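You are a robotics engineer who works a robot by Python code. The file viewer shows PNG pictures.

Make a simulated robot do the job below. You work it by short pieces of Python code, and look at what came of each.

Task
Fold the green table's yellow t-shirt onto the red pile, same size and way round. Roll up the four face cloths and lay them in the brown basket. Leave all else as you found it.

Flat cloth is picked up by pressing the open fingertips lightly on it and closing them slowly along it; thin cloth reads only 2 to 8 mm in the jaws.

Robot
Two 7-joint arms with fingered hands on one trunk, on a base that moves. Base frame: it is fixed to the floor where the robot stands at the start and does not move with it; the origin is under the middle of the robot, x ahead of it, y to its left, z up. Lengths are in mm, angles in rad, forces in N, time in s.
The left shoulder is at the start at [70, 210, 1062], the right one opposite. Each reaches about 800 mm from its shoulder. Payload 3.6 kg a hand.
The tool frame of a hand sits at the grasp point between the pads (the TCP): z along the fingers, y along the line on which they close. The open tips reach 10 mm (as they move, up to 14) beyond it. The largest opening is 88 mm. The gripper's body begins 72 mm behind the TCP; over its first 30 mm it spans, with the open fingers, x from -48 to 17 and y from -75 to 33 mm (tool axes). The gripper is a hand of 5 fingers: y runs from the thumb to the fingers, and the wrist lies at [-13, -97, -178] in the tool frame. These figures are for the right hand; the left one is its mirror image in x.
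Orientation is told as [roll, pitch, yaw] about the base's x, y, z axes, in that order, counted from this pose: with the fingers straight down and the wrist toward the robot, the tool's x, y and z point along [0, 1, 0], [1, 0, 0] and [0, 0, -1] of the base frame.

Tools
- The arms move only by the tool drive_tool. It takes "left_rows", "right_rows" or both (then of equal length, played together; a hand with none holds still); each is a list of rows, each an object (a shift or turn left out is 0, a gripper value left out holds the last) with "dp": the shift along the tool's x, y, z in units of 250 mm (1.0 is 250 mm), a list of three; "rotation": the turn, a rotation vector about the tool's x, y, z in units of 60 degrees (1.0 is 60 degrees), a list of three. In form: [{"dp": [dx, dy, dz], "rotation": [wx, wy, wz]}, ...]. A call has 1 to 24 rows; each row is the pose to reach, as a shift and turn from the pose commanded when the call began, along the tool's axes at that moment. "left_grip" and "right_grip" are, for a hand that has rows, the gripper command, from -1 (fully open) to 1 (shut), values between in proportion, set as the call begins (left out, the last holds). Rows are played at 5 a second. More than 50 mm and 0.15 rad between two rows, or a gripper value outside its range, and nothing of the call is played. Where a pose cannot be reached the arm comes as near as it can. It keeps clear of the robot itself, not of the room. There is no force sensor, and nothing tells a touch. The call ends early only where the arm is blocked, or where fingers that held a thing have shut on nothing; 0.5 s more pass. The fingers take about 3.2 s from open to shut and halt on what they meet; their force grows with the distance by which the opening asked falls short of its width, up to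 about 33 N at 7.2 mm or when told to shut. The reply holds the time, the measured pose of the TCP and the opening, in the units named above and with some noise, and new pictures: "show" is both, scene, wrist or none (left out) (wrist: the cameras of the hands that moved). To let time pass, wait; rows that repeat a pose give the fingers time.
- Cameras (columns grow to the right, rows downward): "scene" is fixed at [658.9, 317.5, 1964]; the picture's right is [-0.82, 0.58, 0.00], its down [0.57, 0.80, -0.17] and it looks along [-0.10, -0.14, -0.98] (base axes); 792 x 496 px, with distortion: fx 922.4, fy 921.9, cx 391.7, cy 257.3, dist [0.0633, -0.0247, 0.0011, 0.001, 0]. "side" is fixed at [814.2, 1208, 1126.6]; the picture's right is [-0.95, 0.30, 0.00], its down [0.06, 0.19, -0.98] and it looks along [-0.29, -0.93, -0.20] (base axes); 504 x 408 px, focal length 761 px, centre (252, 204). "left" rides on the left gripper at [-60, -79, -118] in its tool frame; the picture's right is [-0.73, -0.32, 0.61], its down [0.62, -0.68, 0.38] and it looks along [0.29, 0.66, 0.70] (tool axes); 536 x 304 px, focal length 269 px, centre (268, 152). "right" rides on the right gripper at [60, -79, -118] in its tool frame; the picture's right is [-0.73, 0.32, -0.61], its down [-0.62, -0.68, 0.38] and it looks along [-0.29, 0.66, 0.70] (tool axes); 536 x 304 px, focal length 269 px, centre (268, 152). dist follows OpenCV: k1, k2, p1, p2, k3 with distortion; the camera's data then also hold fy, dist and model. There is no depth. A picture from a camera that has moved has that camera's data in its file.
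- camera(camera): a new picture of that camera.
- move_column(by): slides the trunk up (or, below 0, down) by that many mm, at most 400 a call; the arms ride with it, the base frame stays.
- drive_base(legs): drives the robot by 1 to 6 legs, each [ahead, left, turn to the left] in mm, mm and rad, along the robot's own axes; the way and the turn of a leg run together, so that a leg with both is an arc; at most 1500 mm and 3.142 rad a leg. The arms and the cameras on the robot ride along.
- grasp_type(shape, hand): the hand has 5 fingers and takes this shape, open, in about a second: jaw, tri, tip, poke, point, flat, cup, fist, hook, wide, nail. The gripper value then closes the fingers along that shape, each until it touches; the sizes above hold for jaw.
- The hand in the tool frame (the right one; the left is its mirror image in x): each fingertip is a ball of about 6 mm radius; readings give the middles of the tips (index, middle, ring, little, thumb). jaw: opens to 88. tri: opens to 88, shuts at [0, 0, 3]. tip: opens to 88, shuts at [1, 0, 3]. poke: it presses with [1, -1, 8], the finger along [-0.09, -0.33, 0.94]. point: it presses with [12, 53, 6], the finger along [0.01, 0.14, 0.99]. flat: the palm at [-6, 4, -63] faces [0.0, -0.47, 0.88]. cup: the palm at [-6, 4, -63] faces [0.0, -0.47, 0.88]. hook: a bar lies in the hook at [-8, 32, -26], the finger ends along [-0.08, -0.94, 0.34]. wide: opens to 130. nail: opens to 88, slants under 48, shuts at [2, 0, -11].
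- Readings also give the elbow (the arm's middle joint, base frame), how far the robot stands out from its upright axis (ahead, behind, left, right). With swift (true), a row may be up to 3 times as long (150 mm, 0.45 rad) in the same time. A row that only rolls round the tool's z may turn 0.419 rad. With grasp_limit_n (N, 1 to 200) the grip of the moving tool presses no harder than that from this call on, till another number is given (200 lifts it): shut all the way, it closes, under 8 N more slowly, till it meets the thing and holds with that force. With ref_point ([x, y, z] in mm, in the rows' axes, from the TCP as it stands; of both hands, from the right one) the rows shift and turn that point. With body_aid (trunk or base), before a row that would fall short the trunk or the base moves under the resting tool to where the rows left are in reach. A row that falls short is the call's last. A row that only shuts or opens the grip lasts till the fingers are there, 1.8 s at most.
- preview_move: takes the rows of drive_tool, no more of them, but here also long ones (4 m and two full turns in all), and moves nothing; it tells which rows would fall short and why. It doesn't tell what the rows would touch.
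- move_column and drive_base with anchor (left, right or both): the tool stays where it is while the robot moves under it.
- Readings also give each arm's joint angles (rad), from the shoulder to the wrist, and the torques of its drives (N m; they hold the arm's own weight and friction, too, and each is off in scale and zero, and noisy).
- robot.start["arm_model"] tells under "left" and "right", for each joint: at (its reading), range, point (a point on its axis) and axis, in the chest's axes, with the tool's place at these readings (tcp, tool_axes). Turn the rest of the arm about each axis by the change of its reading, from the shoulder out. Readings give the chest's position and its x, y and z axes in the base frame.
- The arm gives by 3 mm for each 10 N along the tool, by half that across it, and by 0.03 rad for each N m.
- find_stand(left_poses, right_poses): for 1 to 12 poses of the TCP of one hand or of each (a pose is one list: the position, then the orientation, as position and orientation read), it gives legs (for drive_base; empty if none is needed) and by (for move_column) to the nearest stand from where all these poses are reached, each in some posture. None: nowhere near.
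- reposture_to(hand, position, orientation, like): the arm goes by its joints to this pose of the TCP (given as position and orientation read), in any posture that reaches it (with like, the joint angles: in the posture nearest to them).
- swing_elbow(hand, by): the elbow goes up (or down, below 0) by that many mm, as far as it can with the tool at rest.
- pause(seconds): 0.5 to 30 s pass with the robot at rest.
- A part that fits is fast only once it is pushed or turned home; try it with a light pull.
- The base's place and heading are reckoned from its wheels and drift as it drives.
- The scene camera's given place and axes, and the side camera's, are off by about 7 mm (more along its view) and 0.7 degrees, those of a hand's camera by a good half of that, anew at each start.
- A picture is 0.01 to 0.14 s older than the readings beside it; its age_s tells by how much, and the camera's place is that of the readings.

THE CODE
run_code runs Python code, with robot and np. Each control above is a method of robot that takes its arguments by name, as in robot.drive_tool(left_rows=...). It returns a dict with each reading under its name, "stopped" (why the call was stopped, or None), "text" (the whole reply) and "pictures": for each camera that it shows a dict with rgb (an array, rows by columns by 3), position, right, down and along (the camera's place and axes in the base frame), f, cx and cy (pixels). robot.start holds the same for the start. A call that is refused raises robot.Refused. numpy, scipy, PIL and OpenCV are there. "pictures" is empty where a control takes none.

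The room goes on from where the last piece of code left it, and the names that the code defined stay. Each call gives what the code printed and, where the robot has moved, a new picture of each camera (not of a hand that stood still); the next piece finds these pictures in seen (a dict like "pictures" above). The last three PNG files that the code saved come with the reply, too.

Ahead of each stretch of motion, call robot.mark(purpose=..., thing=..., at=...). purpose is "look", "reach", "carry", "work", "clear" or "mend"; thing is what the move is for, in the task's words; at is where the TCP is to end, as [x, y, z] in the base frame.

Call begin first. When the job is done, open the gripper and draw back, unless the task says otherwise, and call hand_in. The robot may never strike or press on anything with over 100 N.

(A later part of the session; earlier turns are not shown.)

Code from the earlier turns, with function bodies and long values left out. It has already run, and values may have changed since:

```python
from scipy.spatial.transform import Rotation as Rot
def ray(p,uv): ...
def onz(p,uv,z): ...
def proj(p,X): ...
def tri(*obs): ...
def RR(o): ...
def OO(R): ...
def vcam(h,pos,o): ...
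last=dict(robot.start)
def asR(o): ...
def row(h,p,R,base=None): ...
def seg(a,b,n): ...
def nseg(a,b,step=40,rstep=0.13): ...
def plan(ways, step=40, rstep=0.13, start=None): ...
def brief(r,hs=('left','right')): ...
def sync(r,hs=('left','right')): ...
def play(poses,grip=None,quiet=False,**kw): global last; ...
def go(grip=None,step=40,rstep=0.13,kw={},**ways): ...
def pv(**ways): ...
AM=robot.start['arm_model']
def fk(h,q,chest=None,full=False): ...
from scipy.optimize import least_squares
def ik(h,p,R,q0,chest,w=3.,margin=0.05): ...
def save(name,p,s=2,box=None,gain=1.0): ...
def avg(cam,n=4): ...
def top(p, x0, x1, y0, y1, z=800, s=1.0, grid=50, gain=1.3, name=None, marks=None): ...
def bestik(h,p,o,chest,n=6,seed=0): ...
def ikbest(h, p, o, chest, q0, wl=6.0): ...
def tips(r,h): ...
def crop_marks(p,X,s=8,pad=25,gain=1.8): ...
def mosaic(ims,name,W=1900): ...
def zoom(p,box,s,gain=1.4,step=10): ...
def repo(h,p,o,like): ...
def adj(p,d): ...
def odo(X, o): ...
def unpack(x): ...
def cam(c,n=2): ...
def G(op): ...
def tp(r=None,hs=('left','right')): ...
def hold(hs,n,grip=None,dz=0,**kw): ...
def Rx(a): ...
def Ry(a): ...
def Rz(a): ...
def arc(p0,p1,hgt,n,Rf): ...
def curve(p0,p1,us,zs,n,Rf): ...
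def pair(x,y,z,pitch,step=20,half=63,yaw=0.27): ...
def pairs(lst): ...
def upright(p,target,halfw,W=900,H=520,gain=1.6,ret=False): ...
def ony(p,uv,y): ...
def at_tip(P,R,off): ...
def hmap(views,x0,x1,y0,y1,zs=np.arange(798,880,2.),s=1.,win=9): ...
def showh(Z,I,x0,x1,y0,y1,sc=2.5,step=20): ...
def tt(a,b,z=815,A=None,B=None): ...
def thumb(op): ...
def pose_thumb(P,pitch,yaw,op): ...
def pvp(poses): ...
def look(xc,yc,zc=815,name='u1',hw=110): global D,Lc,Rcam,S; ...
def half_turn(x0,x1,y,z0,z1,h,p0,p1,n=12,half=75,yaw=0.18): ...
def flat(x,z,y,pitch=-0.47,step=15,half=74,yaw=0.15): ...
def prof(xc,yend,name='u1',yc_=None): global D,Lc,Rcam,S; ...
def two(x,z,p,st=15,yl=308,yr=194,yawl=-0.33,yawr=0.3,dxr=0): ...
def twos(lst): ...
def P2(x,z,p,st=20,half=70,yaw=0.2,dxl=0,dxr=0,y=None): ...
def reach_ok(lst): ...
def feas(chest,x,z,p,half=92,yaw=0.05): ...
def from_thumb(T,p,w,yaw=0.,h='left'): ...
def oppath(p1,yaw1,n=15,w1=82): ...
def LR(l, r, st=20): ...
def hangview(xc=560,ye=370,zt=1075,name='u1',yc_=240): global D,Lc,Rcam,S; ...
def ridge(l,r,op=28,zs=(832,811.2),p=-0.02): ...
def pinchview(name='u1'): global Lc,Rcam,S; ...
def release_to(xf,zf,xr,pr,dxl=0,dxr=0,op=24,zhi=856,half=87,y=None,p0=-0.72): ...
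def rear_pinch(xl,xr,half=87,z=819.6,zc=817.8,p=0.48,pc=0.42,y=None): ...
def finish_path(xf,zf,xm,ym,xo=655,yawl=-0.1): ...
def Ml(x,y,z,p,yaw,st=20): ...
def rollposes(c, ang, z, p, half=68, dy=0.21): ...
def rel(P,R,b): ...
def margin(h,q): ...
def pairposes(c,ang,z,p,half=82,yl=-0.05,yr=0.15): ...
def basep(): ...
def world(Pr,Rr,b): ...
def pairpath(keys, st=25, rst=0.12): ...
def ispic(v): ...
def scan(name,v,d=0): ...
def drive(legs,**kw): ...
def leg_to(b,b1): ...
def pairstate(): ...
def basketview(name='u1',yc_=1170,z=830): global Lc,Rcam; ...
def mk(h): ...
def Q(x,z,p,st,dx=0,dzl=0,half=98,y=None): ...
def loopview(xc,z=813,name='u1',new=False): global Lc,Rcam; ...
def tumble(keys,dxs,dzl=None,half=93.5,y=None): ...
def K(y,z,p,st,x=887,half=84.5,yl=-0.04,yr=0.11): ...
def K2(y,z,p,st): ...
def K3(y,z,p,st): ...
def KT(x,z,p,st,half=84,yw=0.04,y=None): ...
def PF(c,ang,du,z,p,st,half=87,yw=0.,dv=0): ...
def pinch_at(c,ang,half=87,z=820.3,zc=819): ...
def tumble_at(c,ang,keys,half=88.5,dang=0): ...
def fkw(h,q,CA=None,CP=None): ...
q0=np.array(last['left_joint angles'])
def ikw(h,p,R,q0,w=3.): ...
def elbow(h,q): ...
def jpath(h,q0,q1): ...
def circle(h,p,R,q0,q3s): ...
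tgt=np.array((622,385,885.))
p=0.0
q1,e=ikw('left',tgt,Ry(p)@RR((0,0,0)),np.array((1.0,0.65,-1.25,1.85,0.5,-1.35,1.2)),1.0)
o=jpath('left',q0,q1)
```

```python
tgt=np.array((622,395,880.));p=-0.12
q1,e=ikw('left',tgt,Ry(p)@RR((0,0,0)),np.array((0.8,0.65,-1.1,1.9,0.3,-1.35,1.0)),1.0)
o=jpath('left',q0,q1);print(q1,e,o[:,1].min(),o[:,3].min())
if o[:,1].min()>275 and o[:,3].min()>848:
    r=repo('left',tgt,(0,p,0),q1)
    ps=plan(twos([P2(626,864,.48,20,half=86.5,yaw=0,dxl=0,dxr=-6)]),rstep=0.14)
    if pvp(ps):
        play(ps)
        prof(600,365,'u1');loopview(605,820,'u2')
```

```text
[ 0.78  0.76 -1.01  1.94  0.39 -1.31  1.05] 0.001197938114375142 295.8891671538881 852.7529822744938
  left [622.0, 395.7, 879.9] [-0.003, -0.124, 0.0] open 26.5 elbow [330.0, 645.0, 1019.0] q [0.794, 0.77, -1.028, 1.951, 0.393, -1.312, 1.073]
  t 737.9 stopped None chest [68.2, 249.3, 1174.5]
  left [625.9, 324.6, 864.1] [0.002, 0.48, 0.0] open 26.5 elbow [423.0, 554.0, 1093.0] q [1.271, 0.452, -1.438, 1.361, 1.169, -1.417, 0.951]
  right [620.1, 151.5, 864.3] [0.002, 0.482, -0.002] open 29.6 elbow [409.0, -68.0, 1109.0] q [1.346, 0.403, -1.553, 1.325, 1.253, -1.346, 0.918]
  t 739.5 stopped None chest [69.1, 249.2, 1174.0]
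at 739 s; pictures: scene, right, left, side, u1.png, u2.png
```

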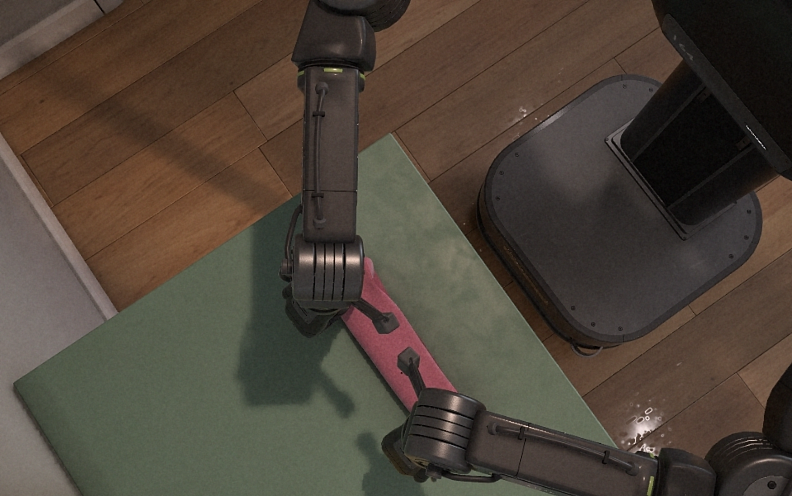

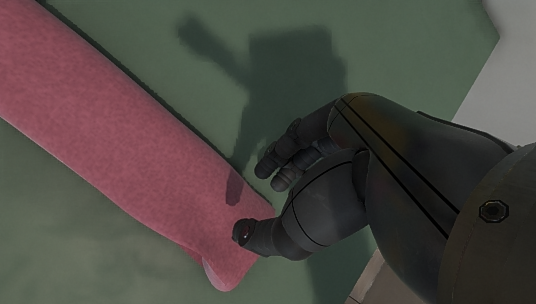

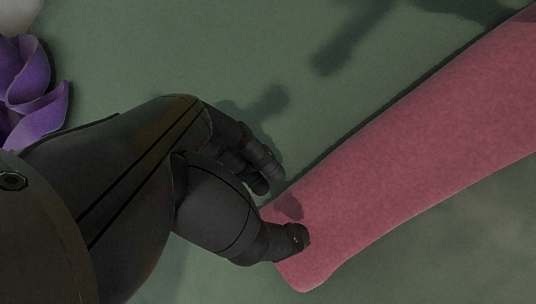

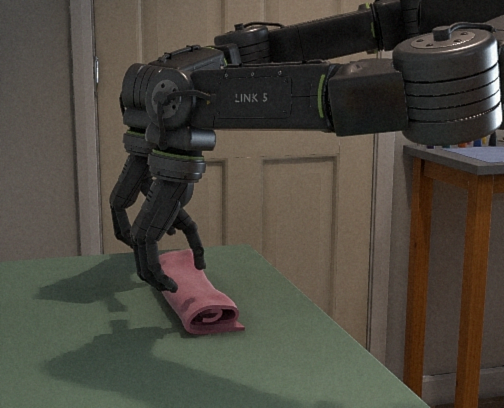

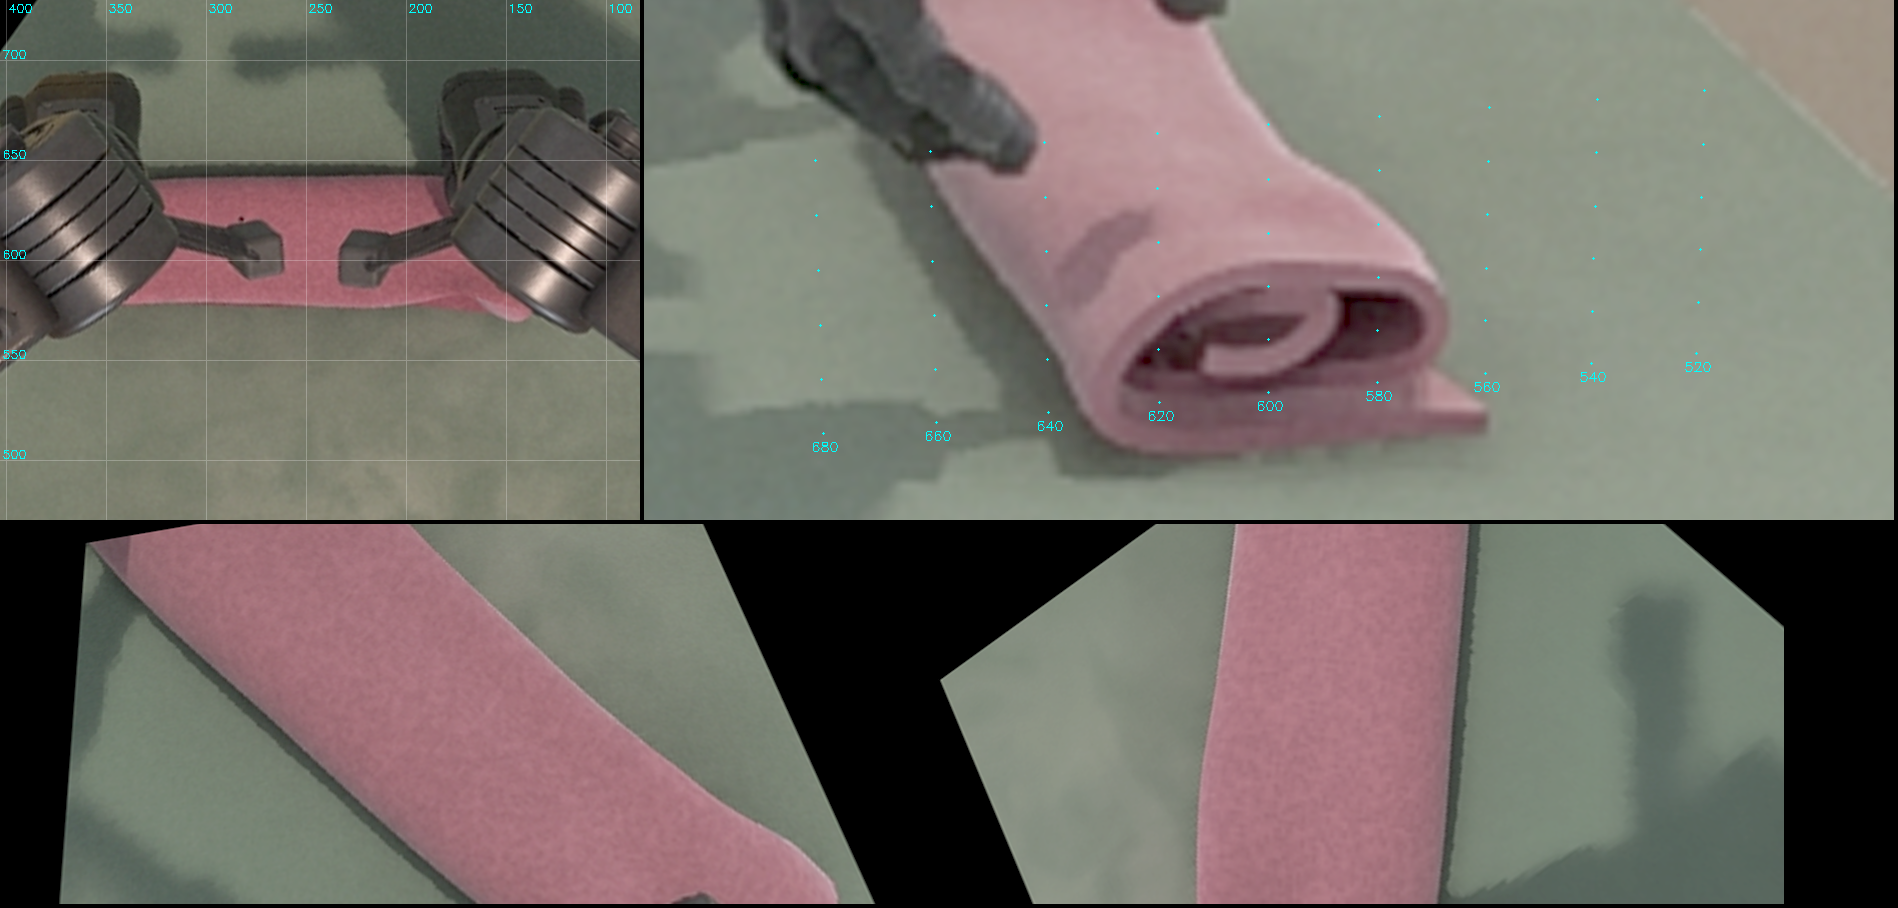

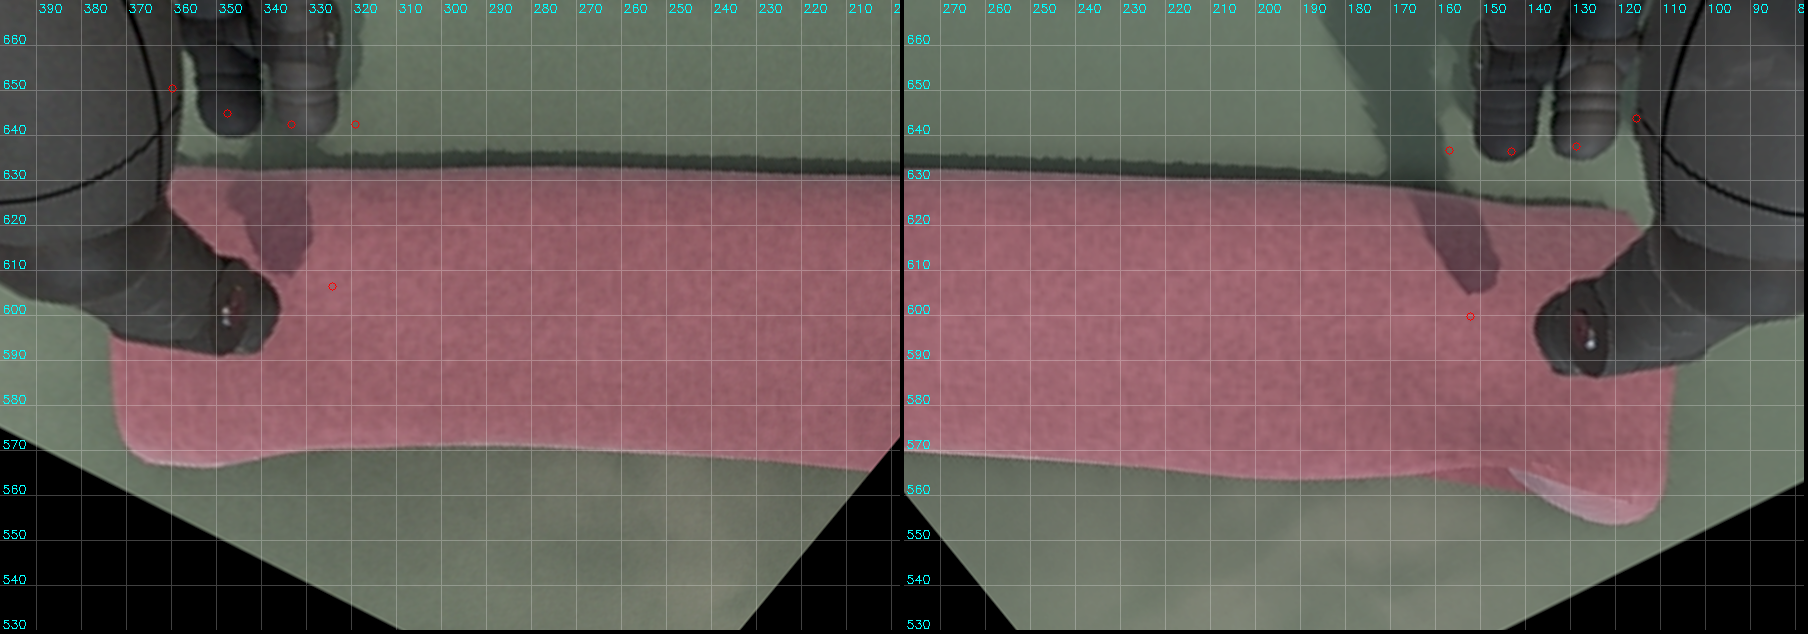

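```python
robot.mark(purpose='reach',thing='pink face cloth',at=[619,238,820])
r=drive([[-65,2,0]],anchor='both');brief(r)
loopview(605,820,'u2',new=True)
```

```text
base [-0.6, 251.8, -0.04] stopped None t 741.6
  left [627.5, 325.6, 863.4] [0.002, 0.48, 0.0] open 26.5 elbow [375.0, 497.0, 1099.0] q [1.307, 0.244, -1.4, 0.892, 1.196, -1.36, 0.689]
  right [621.5, 152.7, 864.0] [0.003, 0.482, 0.0] open 29.6 elbow [360.0, -2.0, 1110.0] q [1.354, 0.199, -1.503, 0.841, 1.299, -1.307, 0.628]
  t 741.6 stopped None chest [5.2, 254.2, 1174.0]
at 742 s; pictures: scene, side, u2.png
```

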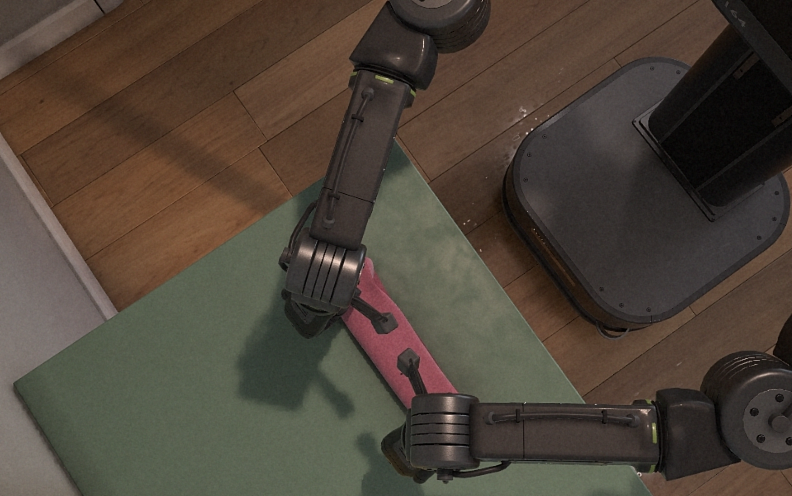

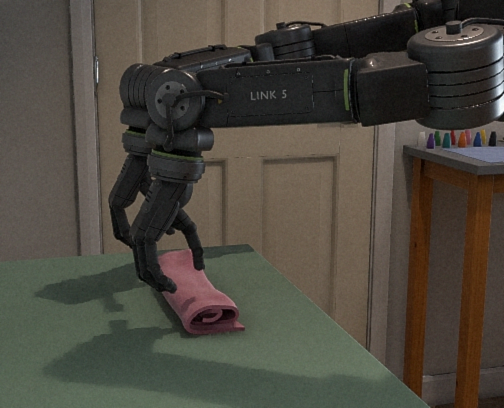

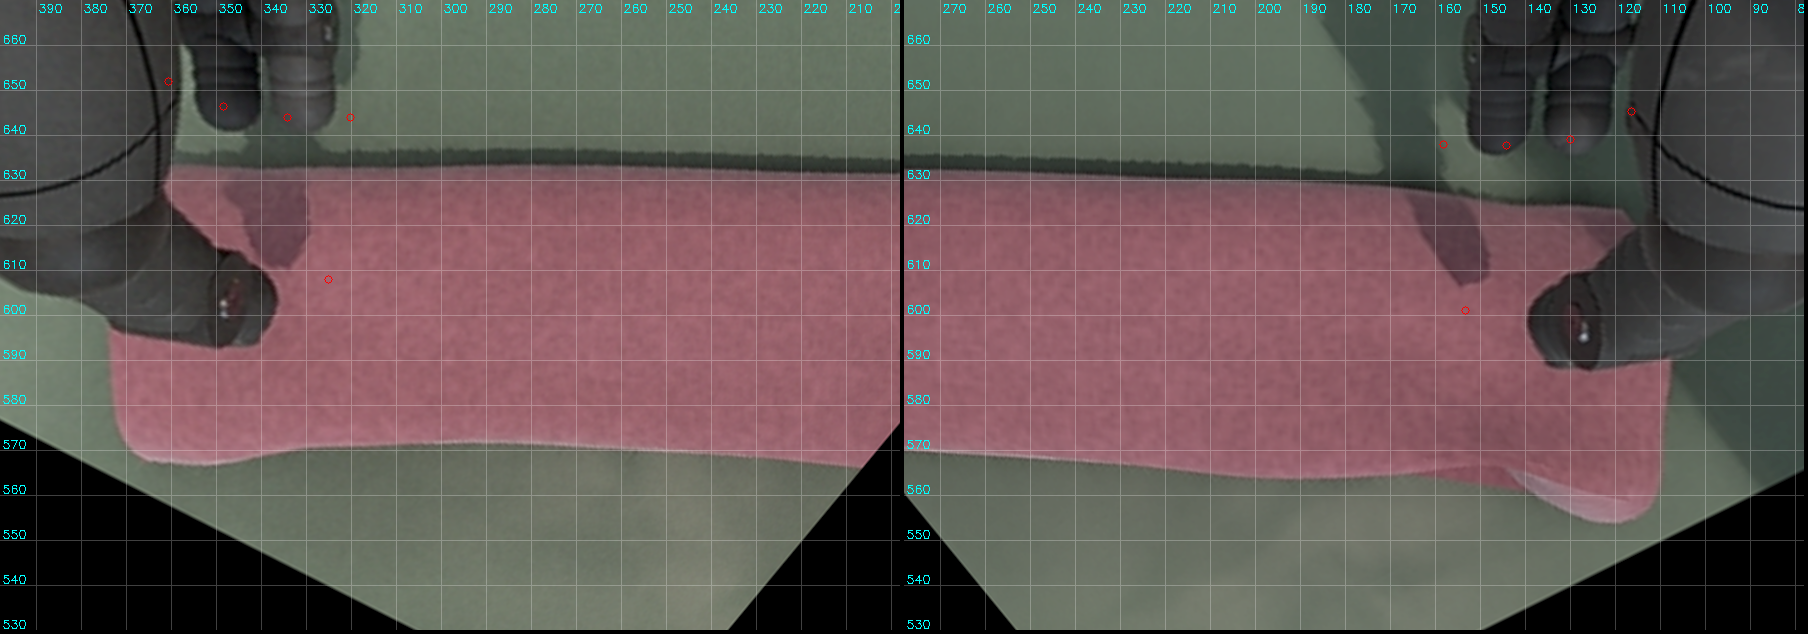

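```python
k=dict(half=86.5,yaw=0.0,dxl=3,dxr=-3)
if pvp(plan(twos([P2(621,837,.48,11,**k),P2(619,821,.48,7,**k),P2(619,819.5,.42,7,**k)]))):
    r=rear_pinch(622,616,half=86.5,z=821,zc=819.6)
    prof(600,365,'u1')
```

```text
left [621.5, 324.6, 820.2] [-0.003, 0.417, -0.002] open 0.0 elbow [369.0, 506.0, 1084.0] q [1.262, 0.276, -1.499, 0.953, 1.173, -1.216, 0.77]
  right [615.9, 151.5, 820.8] [0.003, 0.424, 0.0] open 0.0 elbow [355.0, -11.0, 1094.0] q [1.307, 0.229, -1.595, 0.901, 1.272, -1.169, 0.7]
  t 744.8 stopped None chest [4.4, 254.2, 1174.0]
   left tool tips [[-4.5, 3.1, 3.4], [10.4, 3.5, 4.1], [23.4, -0.9, 0.9], [35.1, 1.0, -9.8], [-0.5, -9.7, 2.5]] 
      z bottoms [809.8 809.  813.7 822.7 815.8] tq [15.33, 0.99, 3.74, 0.52, -0.05, -0.02, -0.11]
   right tool tips [[6.6, 3.2, 4.2], [-9.6, 1.8, 3.5], [-23.6, -1.5, 1.0], [-36.0, 0.0, -10.1], [-0.1, -13.4, 3.1]] 
      z bottoms [809.7 810.8 814.4 823.9 817.5] tq [13.68, 0.38, 3.43, 0.67, -0.08, -0.04, -0.06]
at 745 s; pictures: scene, right, left, side, u1.png
```

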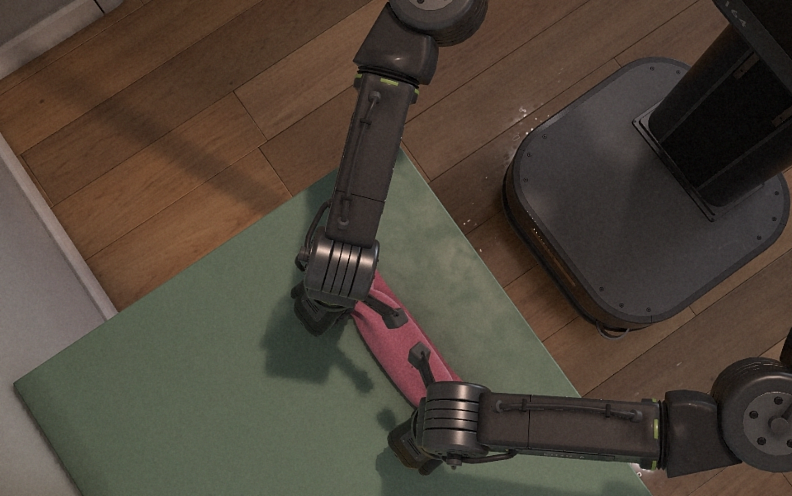

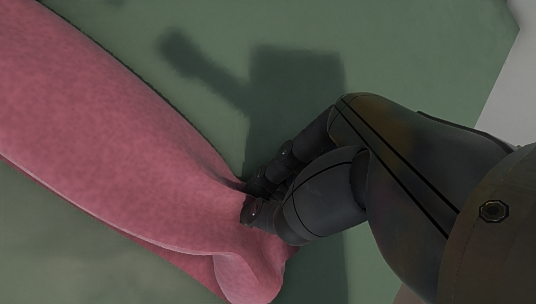

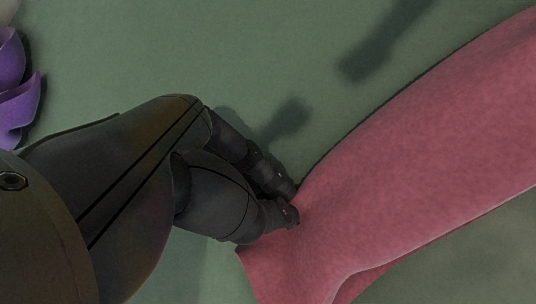

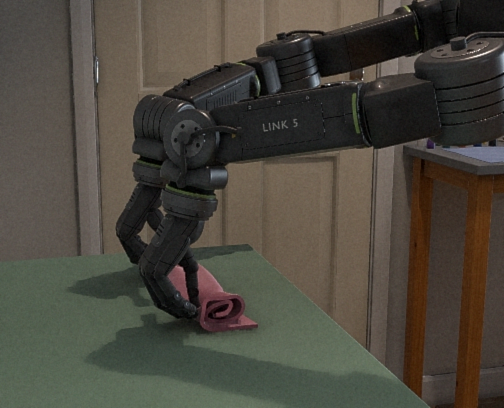

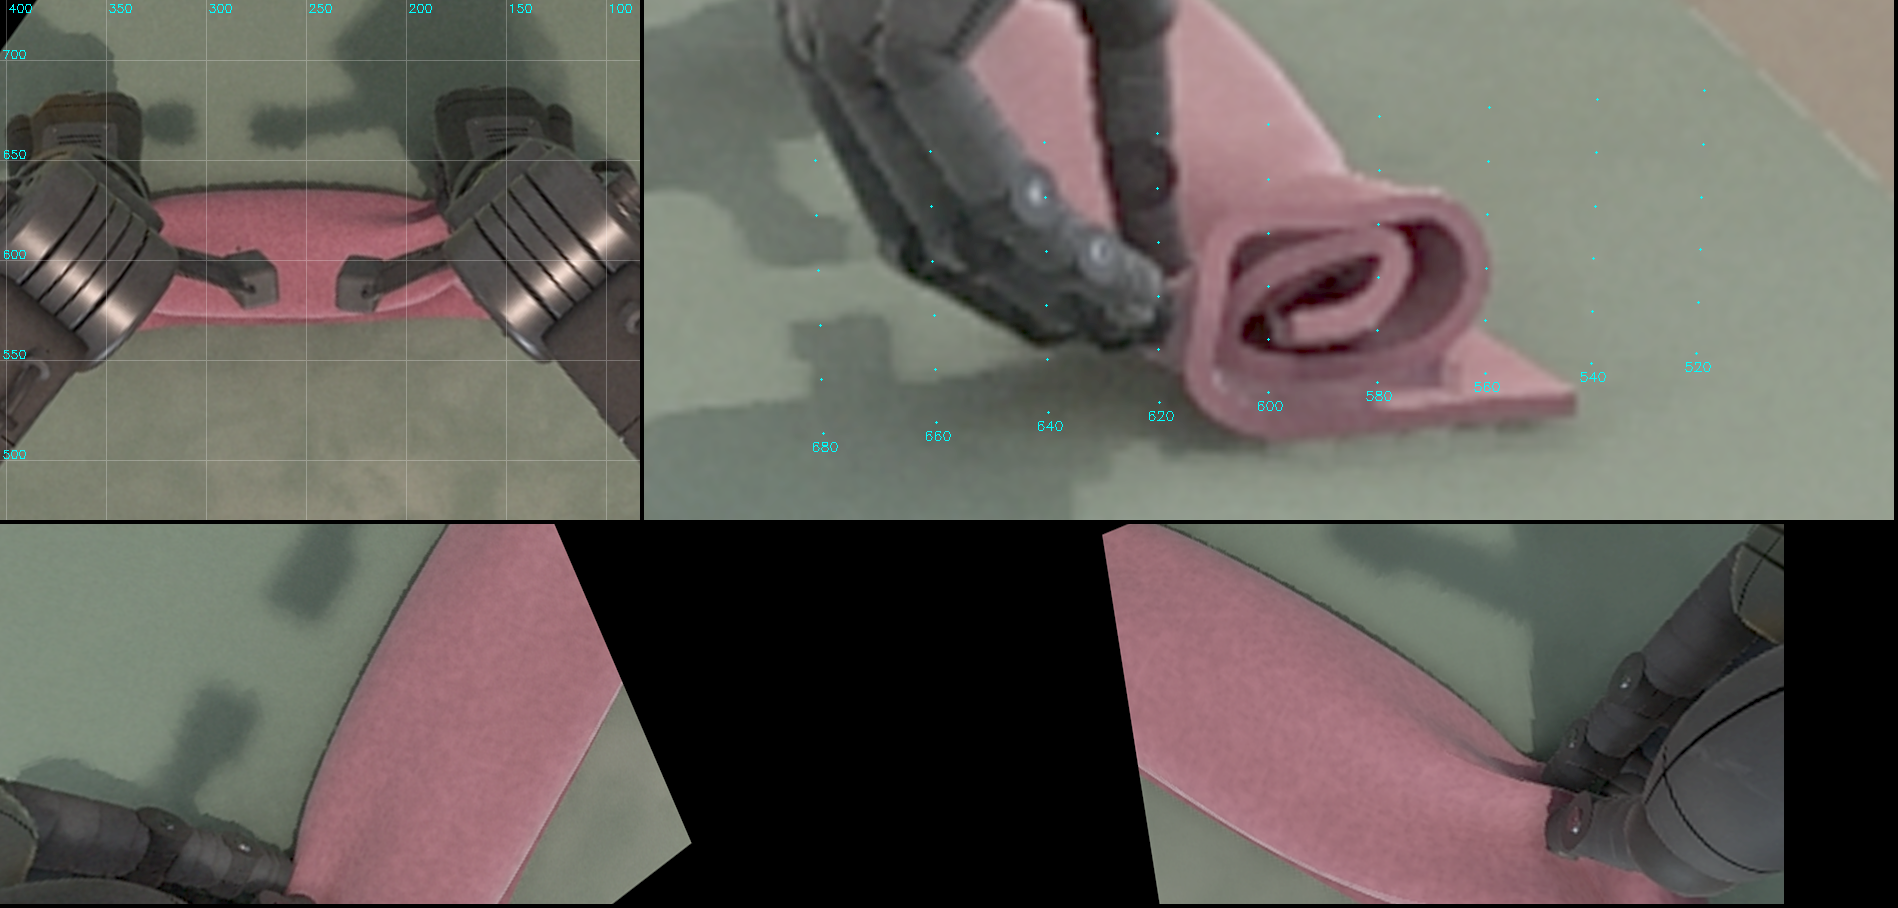

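```python
x=619
keys=[(x+1,829,.15,12),(x-6,843,-.27,12),(x-22,854,-.7,12),(x-41,855,-.84,11),(x-53,846,-.85,10),(x-64,837,-.85,9),(x-74,830,-.82,7)]
ps=tumble(keys,[-3,-3,-2,-1,0,0,0],half=88)
robot.mark(purpose='work',thing='pink face cloth',at=[545,238,830])
if pvp(ps):
    r=play(ps);tp()
    prof(570,365,'u1')
```

```text
left [543.8, 326.4, 830.5] [0.005, -0.822, -0.002] open 0.0 elbow [259.0, 604.0, 970.0] q [0.705, 0.599, -1.517, 1.81, -0.766, -1.316, 1.784]
  right [544.2, 150.2, 831.3] [0.0, -0.824, 0.002] open 0.0 elbow [246.0, -118.0, 986.0] q [0.792, 0.611, -1.607, 1.794, -0.745, -1.258, 1.848]
  t 749.1 stopped None chest [2.9, 254.2, 1174.7]
   left tool tips [[-8.7, 0.6, 1.5], [9.5, -0.3, 0.1], [23.0, 3.1, 0.2], [35.4, 3.6, -10.4], [0.0, 5.4, 0.3]] 
      z bottoms [823.9 824.2 826.7 834.3 828.3] tq [9.74, 1.4, 3.66, 2.57, -0.78, -0.06, 0.01]
   right tool tips [[6.3, 3.7, 3.7], [-10.2, 3.0, 4.7], [-24.5, 0.5, 1.3], [-36.0, 0.0, -10.1], [-0.9, -6.4, 1.6]] 
      z bottoms [825.5 824.3 824.8 832.2 819.5] tq [8.14, 1.95, 3.42, 2.66, -0.5, -0.04, 0.03]
at 752 s; pictures: scene, right, left, side, u1.png
```

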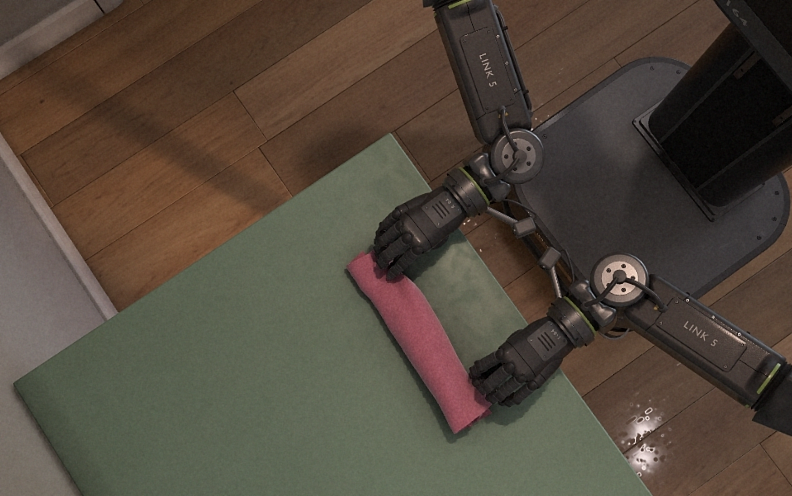

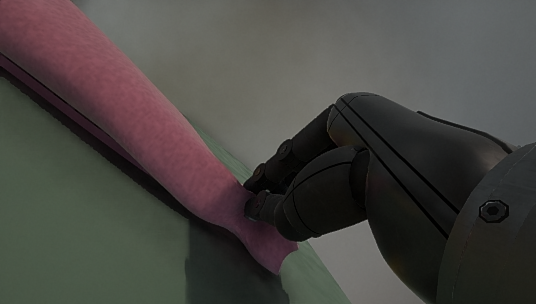

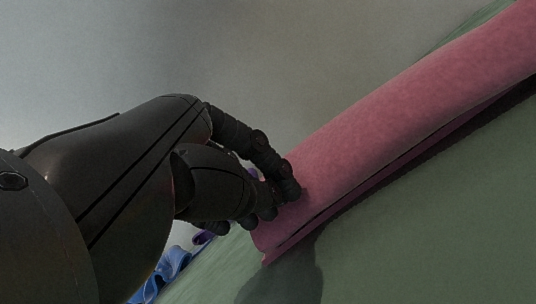

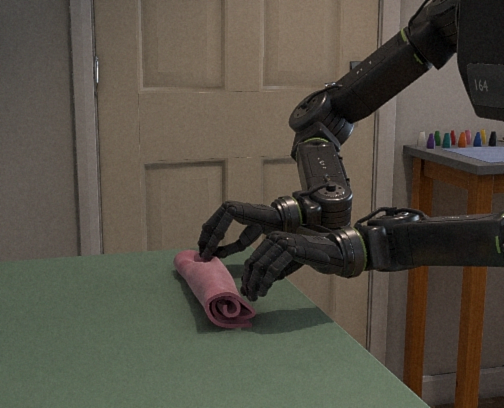

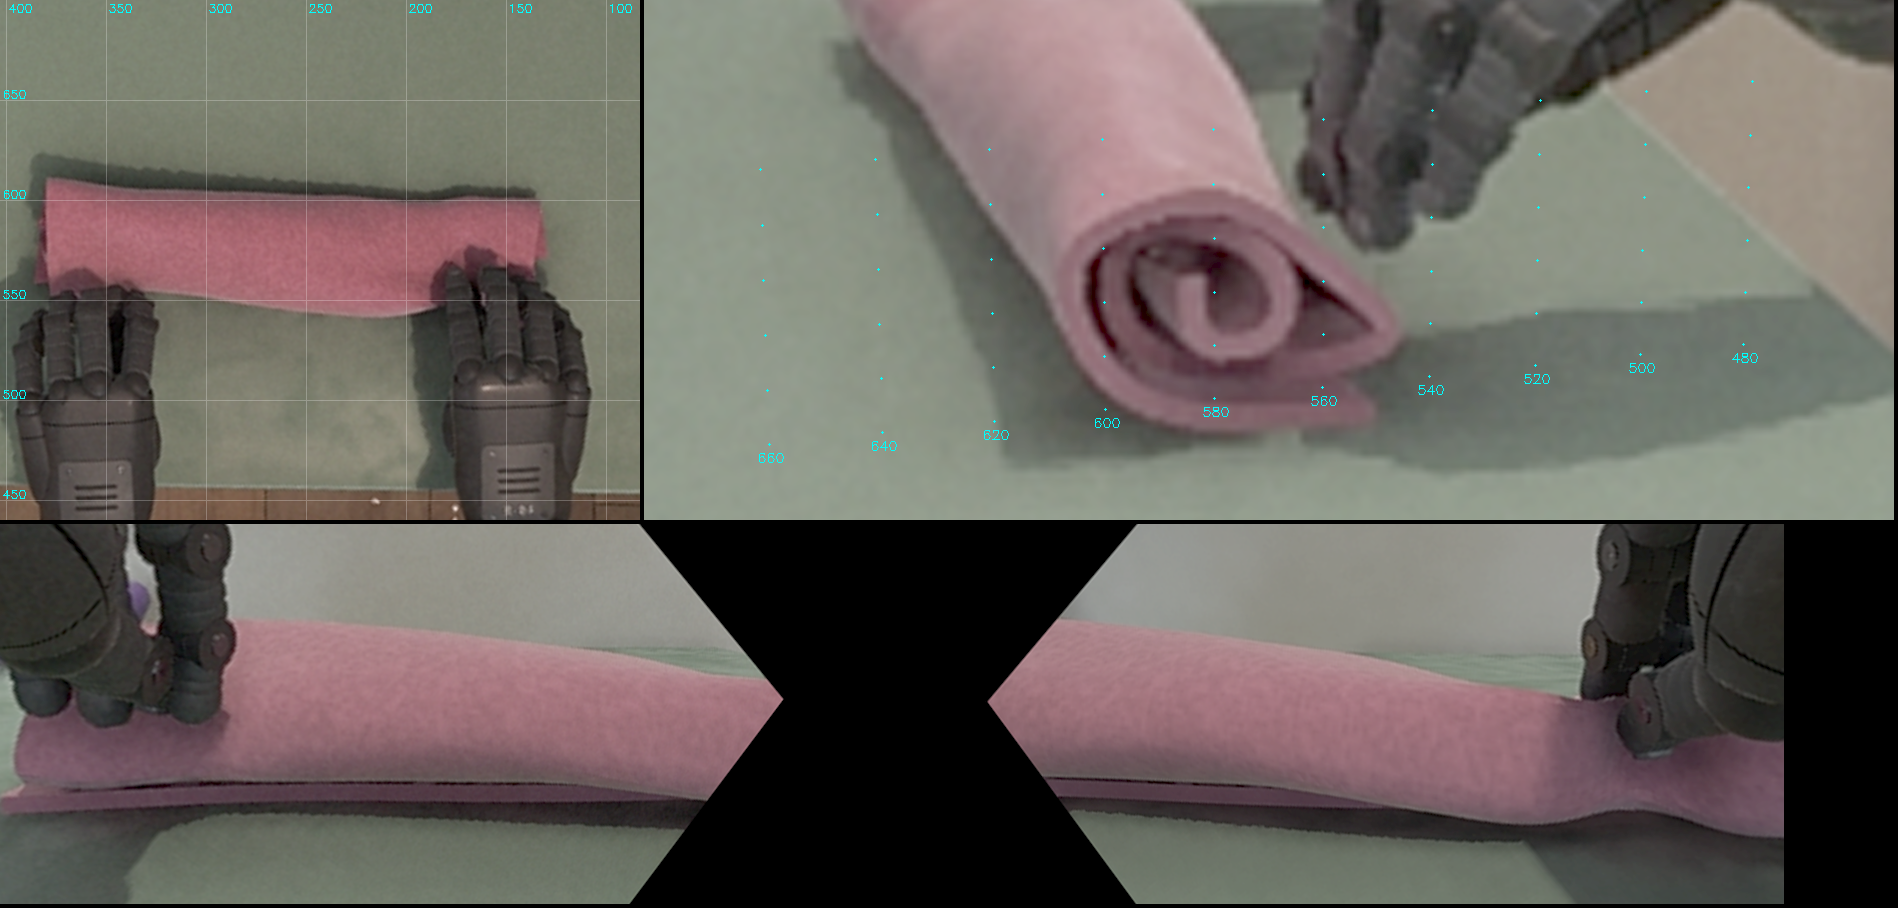

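```python
k=dict(half=88,yaw=0.0)
ps1=plan(twos([P2(543,836,-0.8,2.1,**k),P2(533,843,-0.77,7,**k),P2(537,864,-0.5,15,**k)]),rstep=0.14)
robot.mark(purpose='reach',thing='pink face cloth',at=[574,238,872])
if pvp(ps1):
    play(ps1,{'left':G(26),'right':G(26)},quiet=True)
    ps2=plan(twos([P2(556,876,-0.2,8,half=86,yaw=0.02),P2(574,872,0.1,8,half=84,yaw=0.04)]),rstep=0.07)
    if pvp(ps2):
        play(ps2,{'left':G(82),'right':G(82)})
        prof(575,365,'u1');loopview(580,822,'u2')
```

```text
left [572.9, 322.1, 872.3] [-0.005, 0.099, -0.037] open 79.2 elbow [326.0, 578.0, 1033.0] q [1.0, 0.508, -1.157, 1.665, 0.623, -1.417, 1.025]
  right [573.2, 154.0, 872.8] [0.007, 0.096, 0.044] open 81.1 elbow [314.0, -96.0, 1062.0] q [1.134, 0.52, -1.33, 1.625, 0.733, -1.293, 1.033]
  t 757.8 stopped None chest [4.1, 254.1, 1174.2]
at 758 s; pictures: scene, right, left, side, u1.png, u2.png
```

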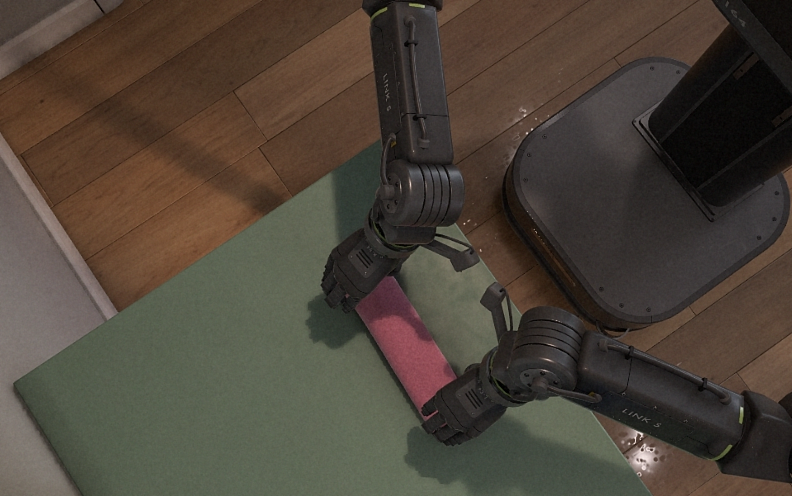

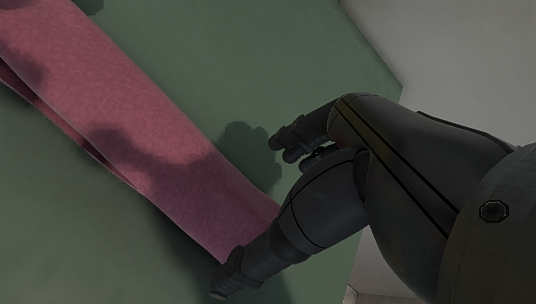

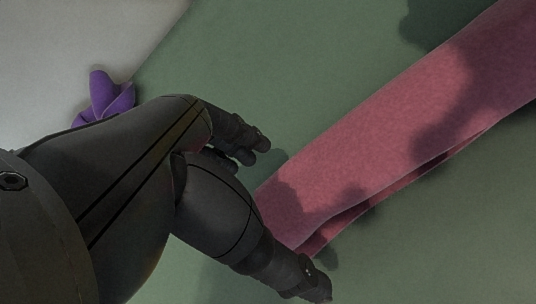

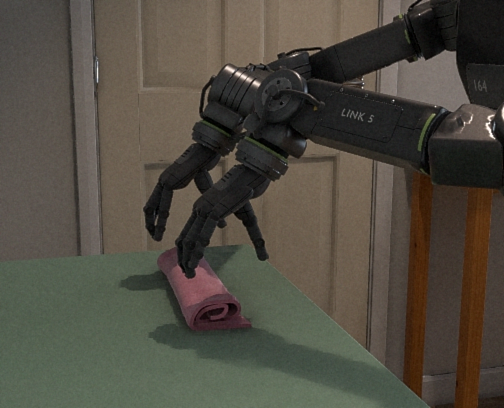

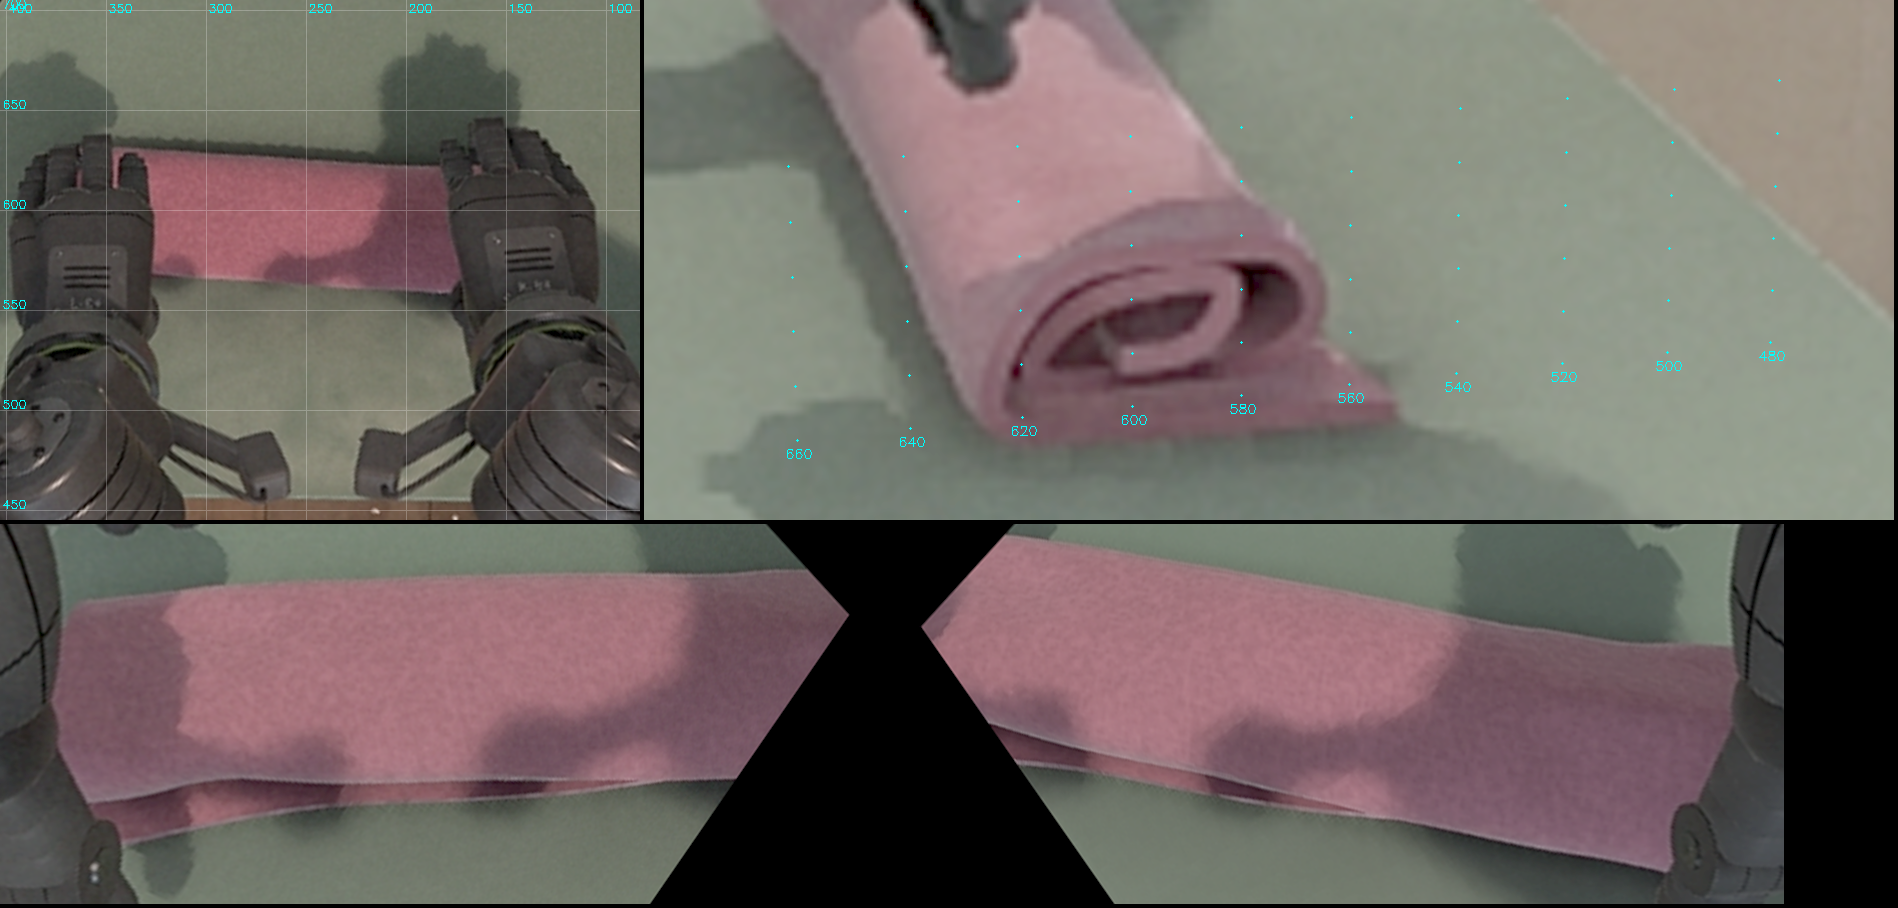

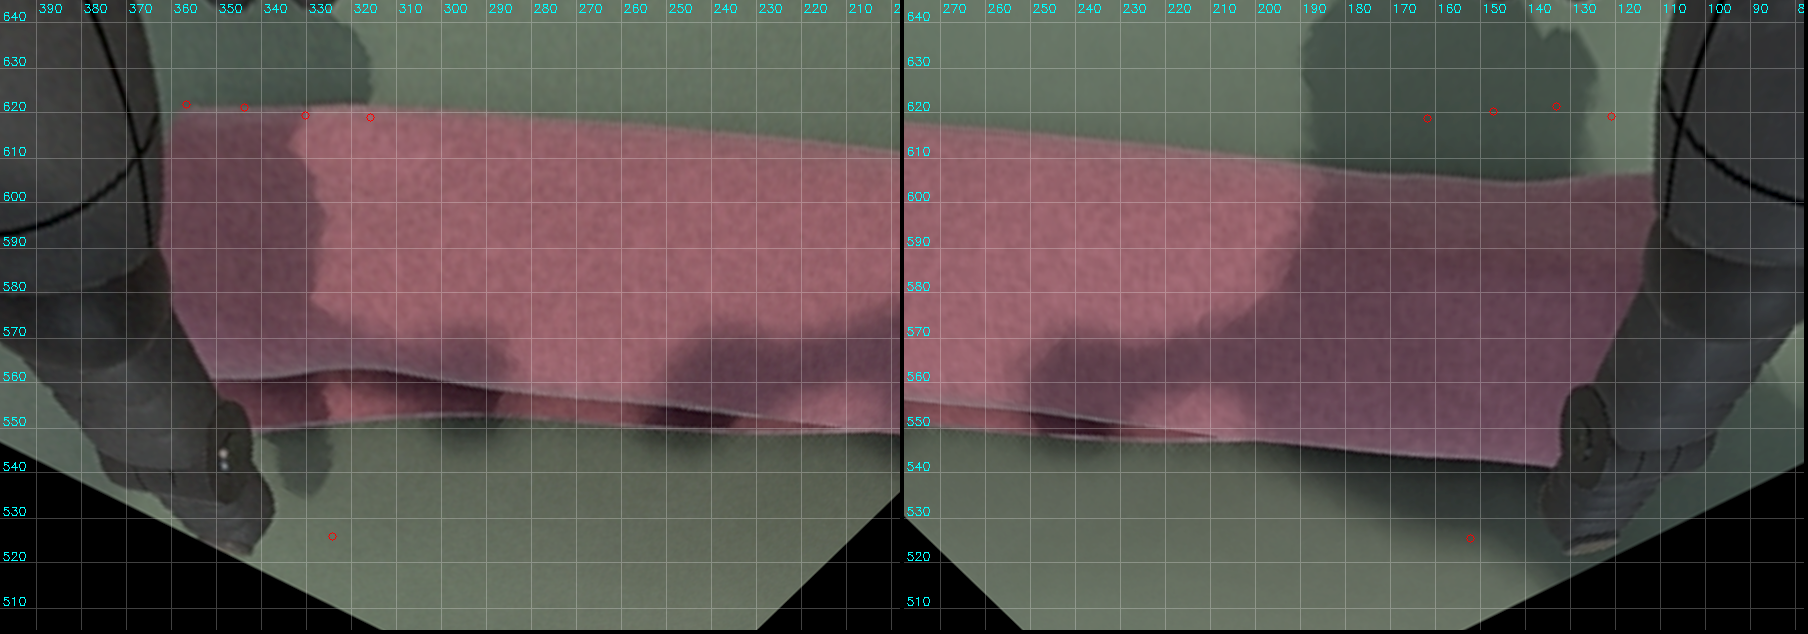

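```python
s=pairstate();print(np.round(s,2))
ps=pairpath([s,(585,238,-0.095,856,0.1,84,-0.04,0.04,9),(585,238,-0.095,817.5,0.1,84,-0.04,0.04,11)])
robot.mark(purpose='reach',thing='pink face cloth',at=[585,238,815])
if pvp(ps):
    play(ps,quiet=True)
    ps=pairpath([pairstate(),(585,238,-0.095,815,0.1,84,-0.04,0.04,0.31)])
    print(len(ps['left']))
    play(ps,{'left':G(36),'right':G(36)});tp()
    prof(585,365,'u1')
```

```text
[574.   238.    -0.   872.     0.1   84.    -0.04   0.04]
9
  left [592.4, 321.6, 815.9] [-0.009, 0.096, -0.136] open 19.1 elbow [325.0, 571.0, 1025.0] q [0.99, 0.483, -1.253, 1.484, 0.639, -1.18, 0.918]
  right [576.2, 154.4, 815.7] [0.009, 0.098, -0.051] open 18.7 elbow [318.0, -84.0, 1057.0] q [1.141, 0.478, -1.497, 1.515, 0.684, -1.178, 1.206]
  t 762.8 stopped None chest [4.0, 254.0, 1173.4]
   left tool tips [[-4.9, 13.2, 2.8], [8.4, 13.9, 2.3], [24.3, 9.8, -0.8], [36.4, 10.1, -9.3], [-1.3, -16.7, 2.4]] 
      z bottoms [805.9 806.2 809.5 817.9 809.1] tq [13.31, 2.02, 4.43, 1.85, -0.24, 0.16, -0.08]
   right tool tips [[4.6, 13.1, 3.4], [-10.1, 13.7, 2.8], [-23.9, 9.1, 0.3], [-36.2, 10.1, -9.6], [-0.5, -14.7, 1.7]] 
      z bottoms [805.1 805.5 808.3 817.9 809.4] tq [12.43, 0.11, 5.48, 1.47, -0.37, 0.11, 0.0]
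at 763 s; pictures: scene, right, left, side, u1.png
```

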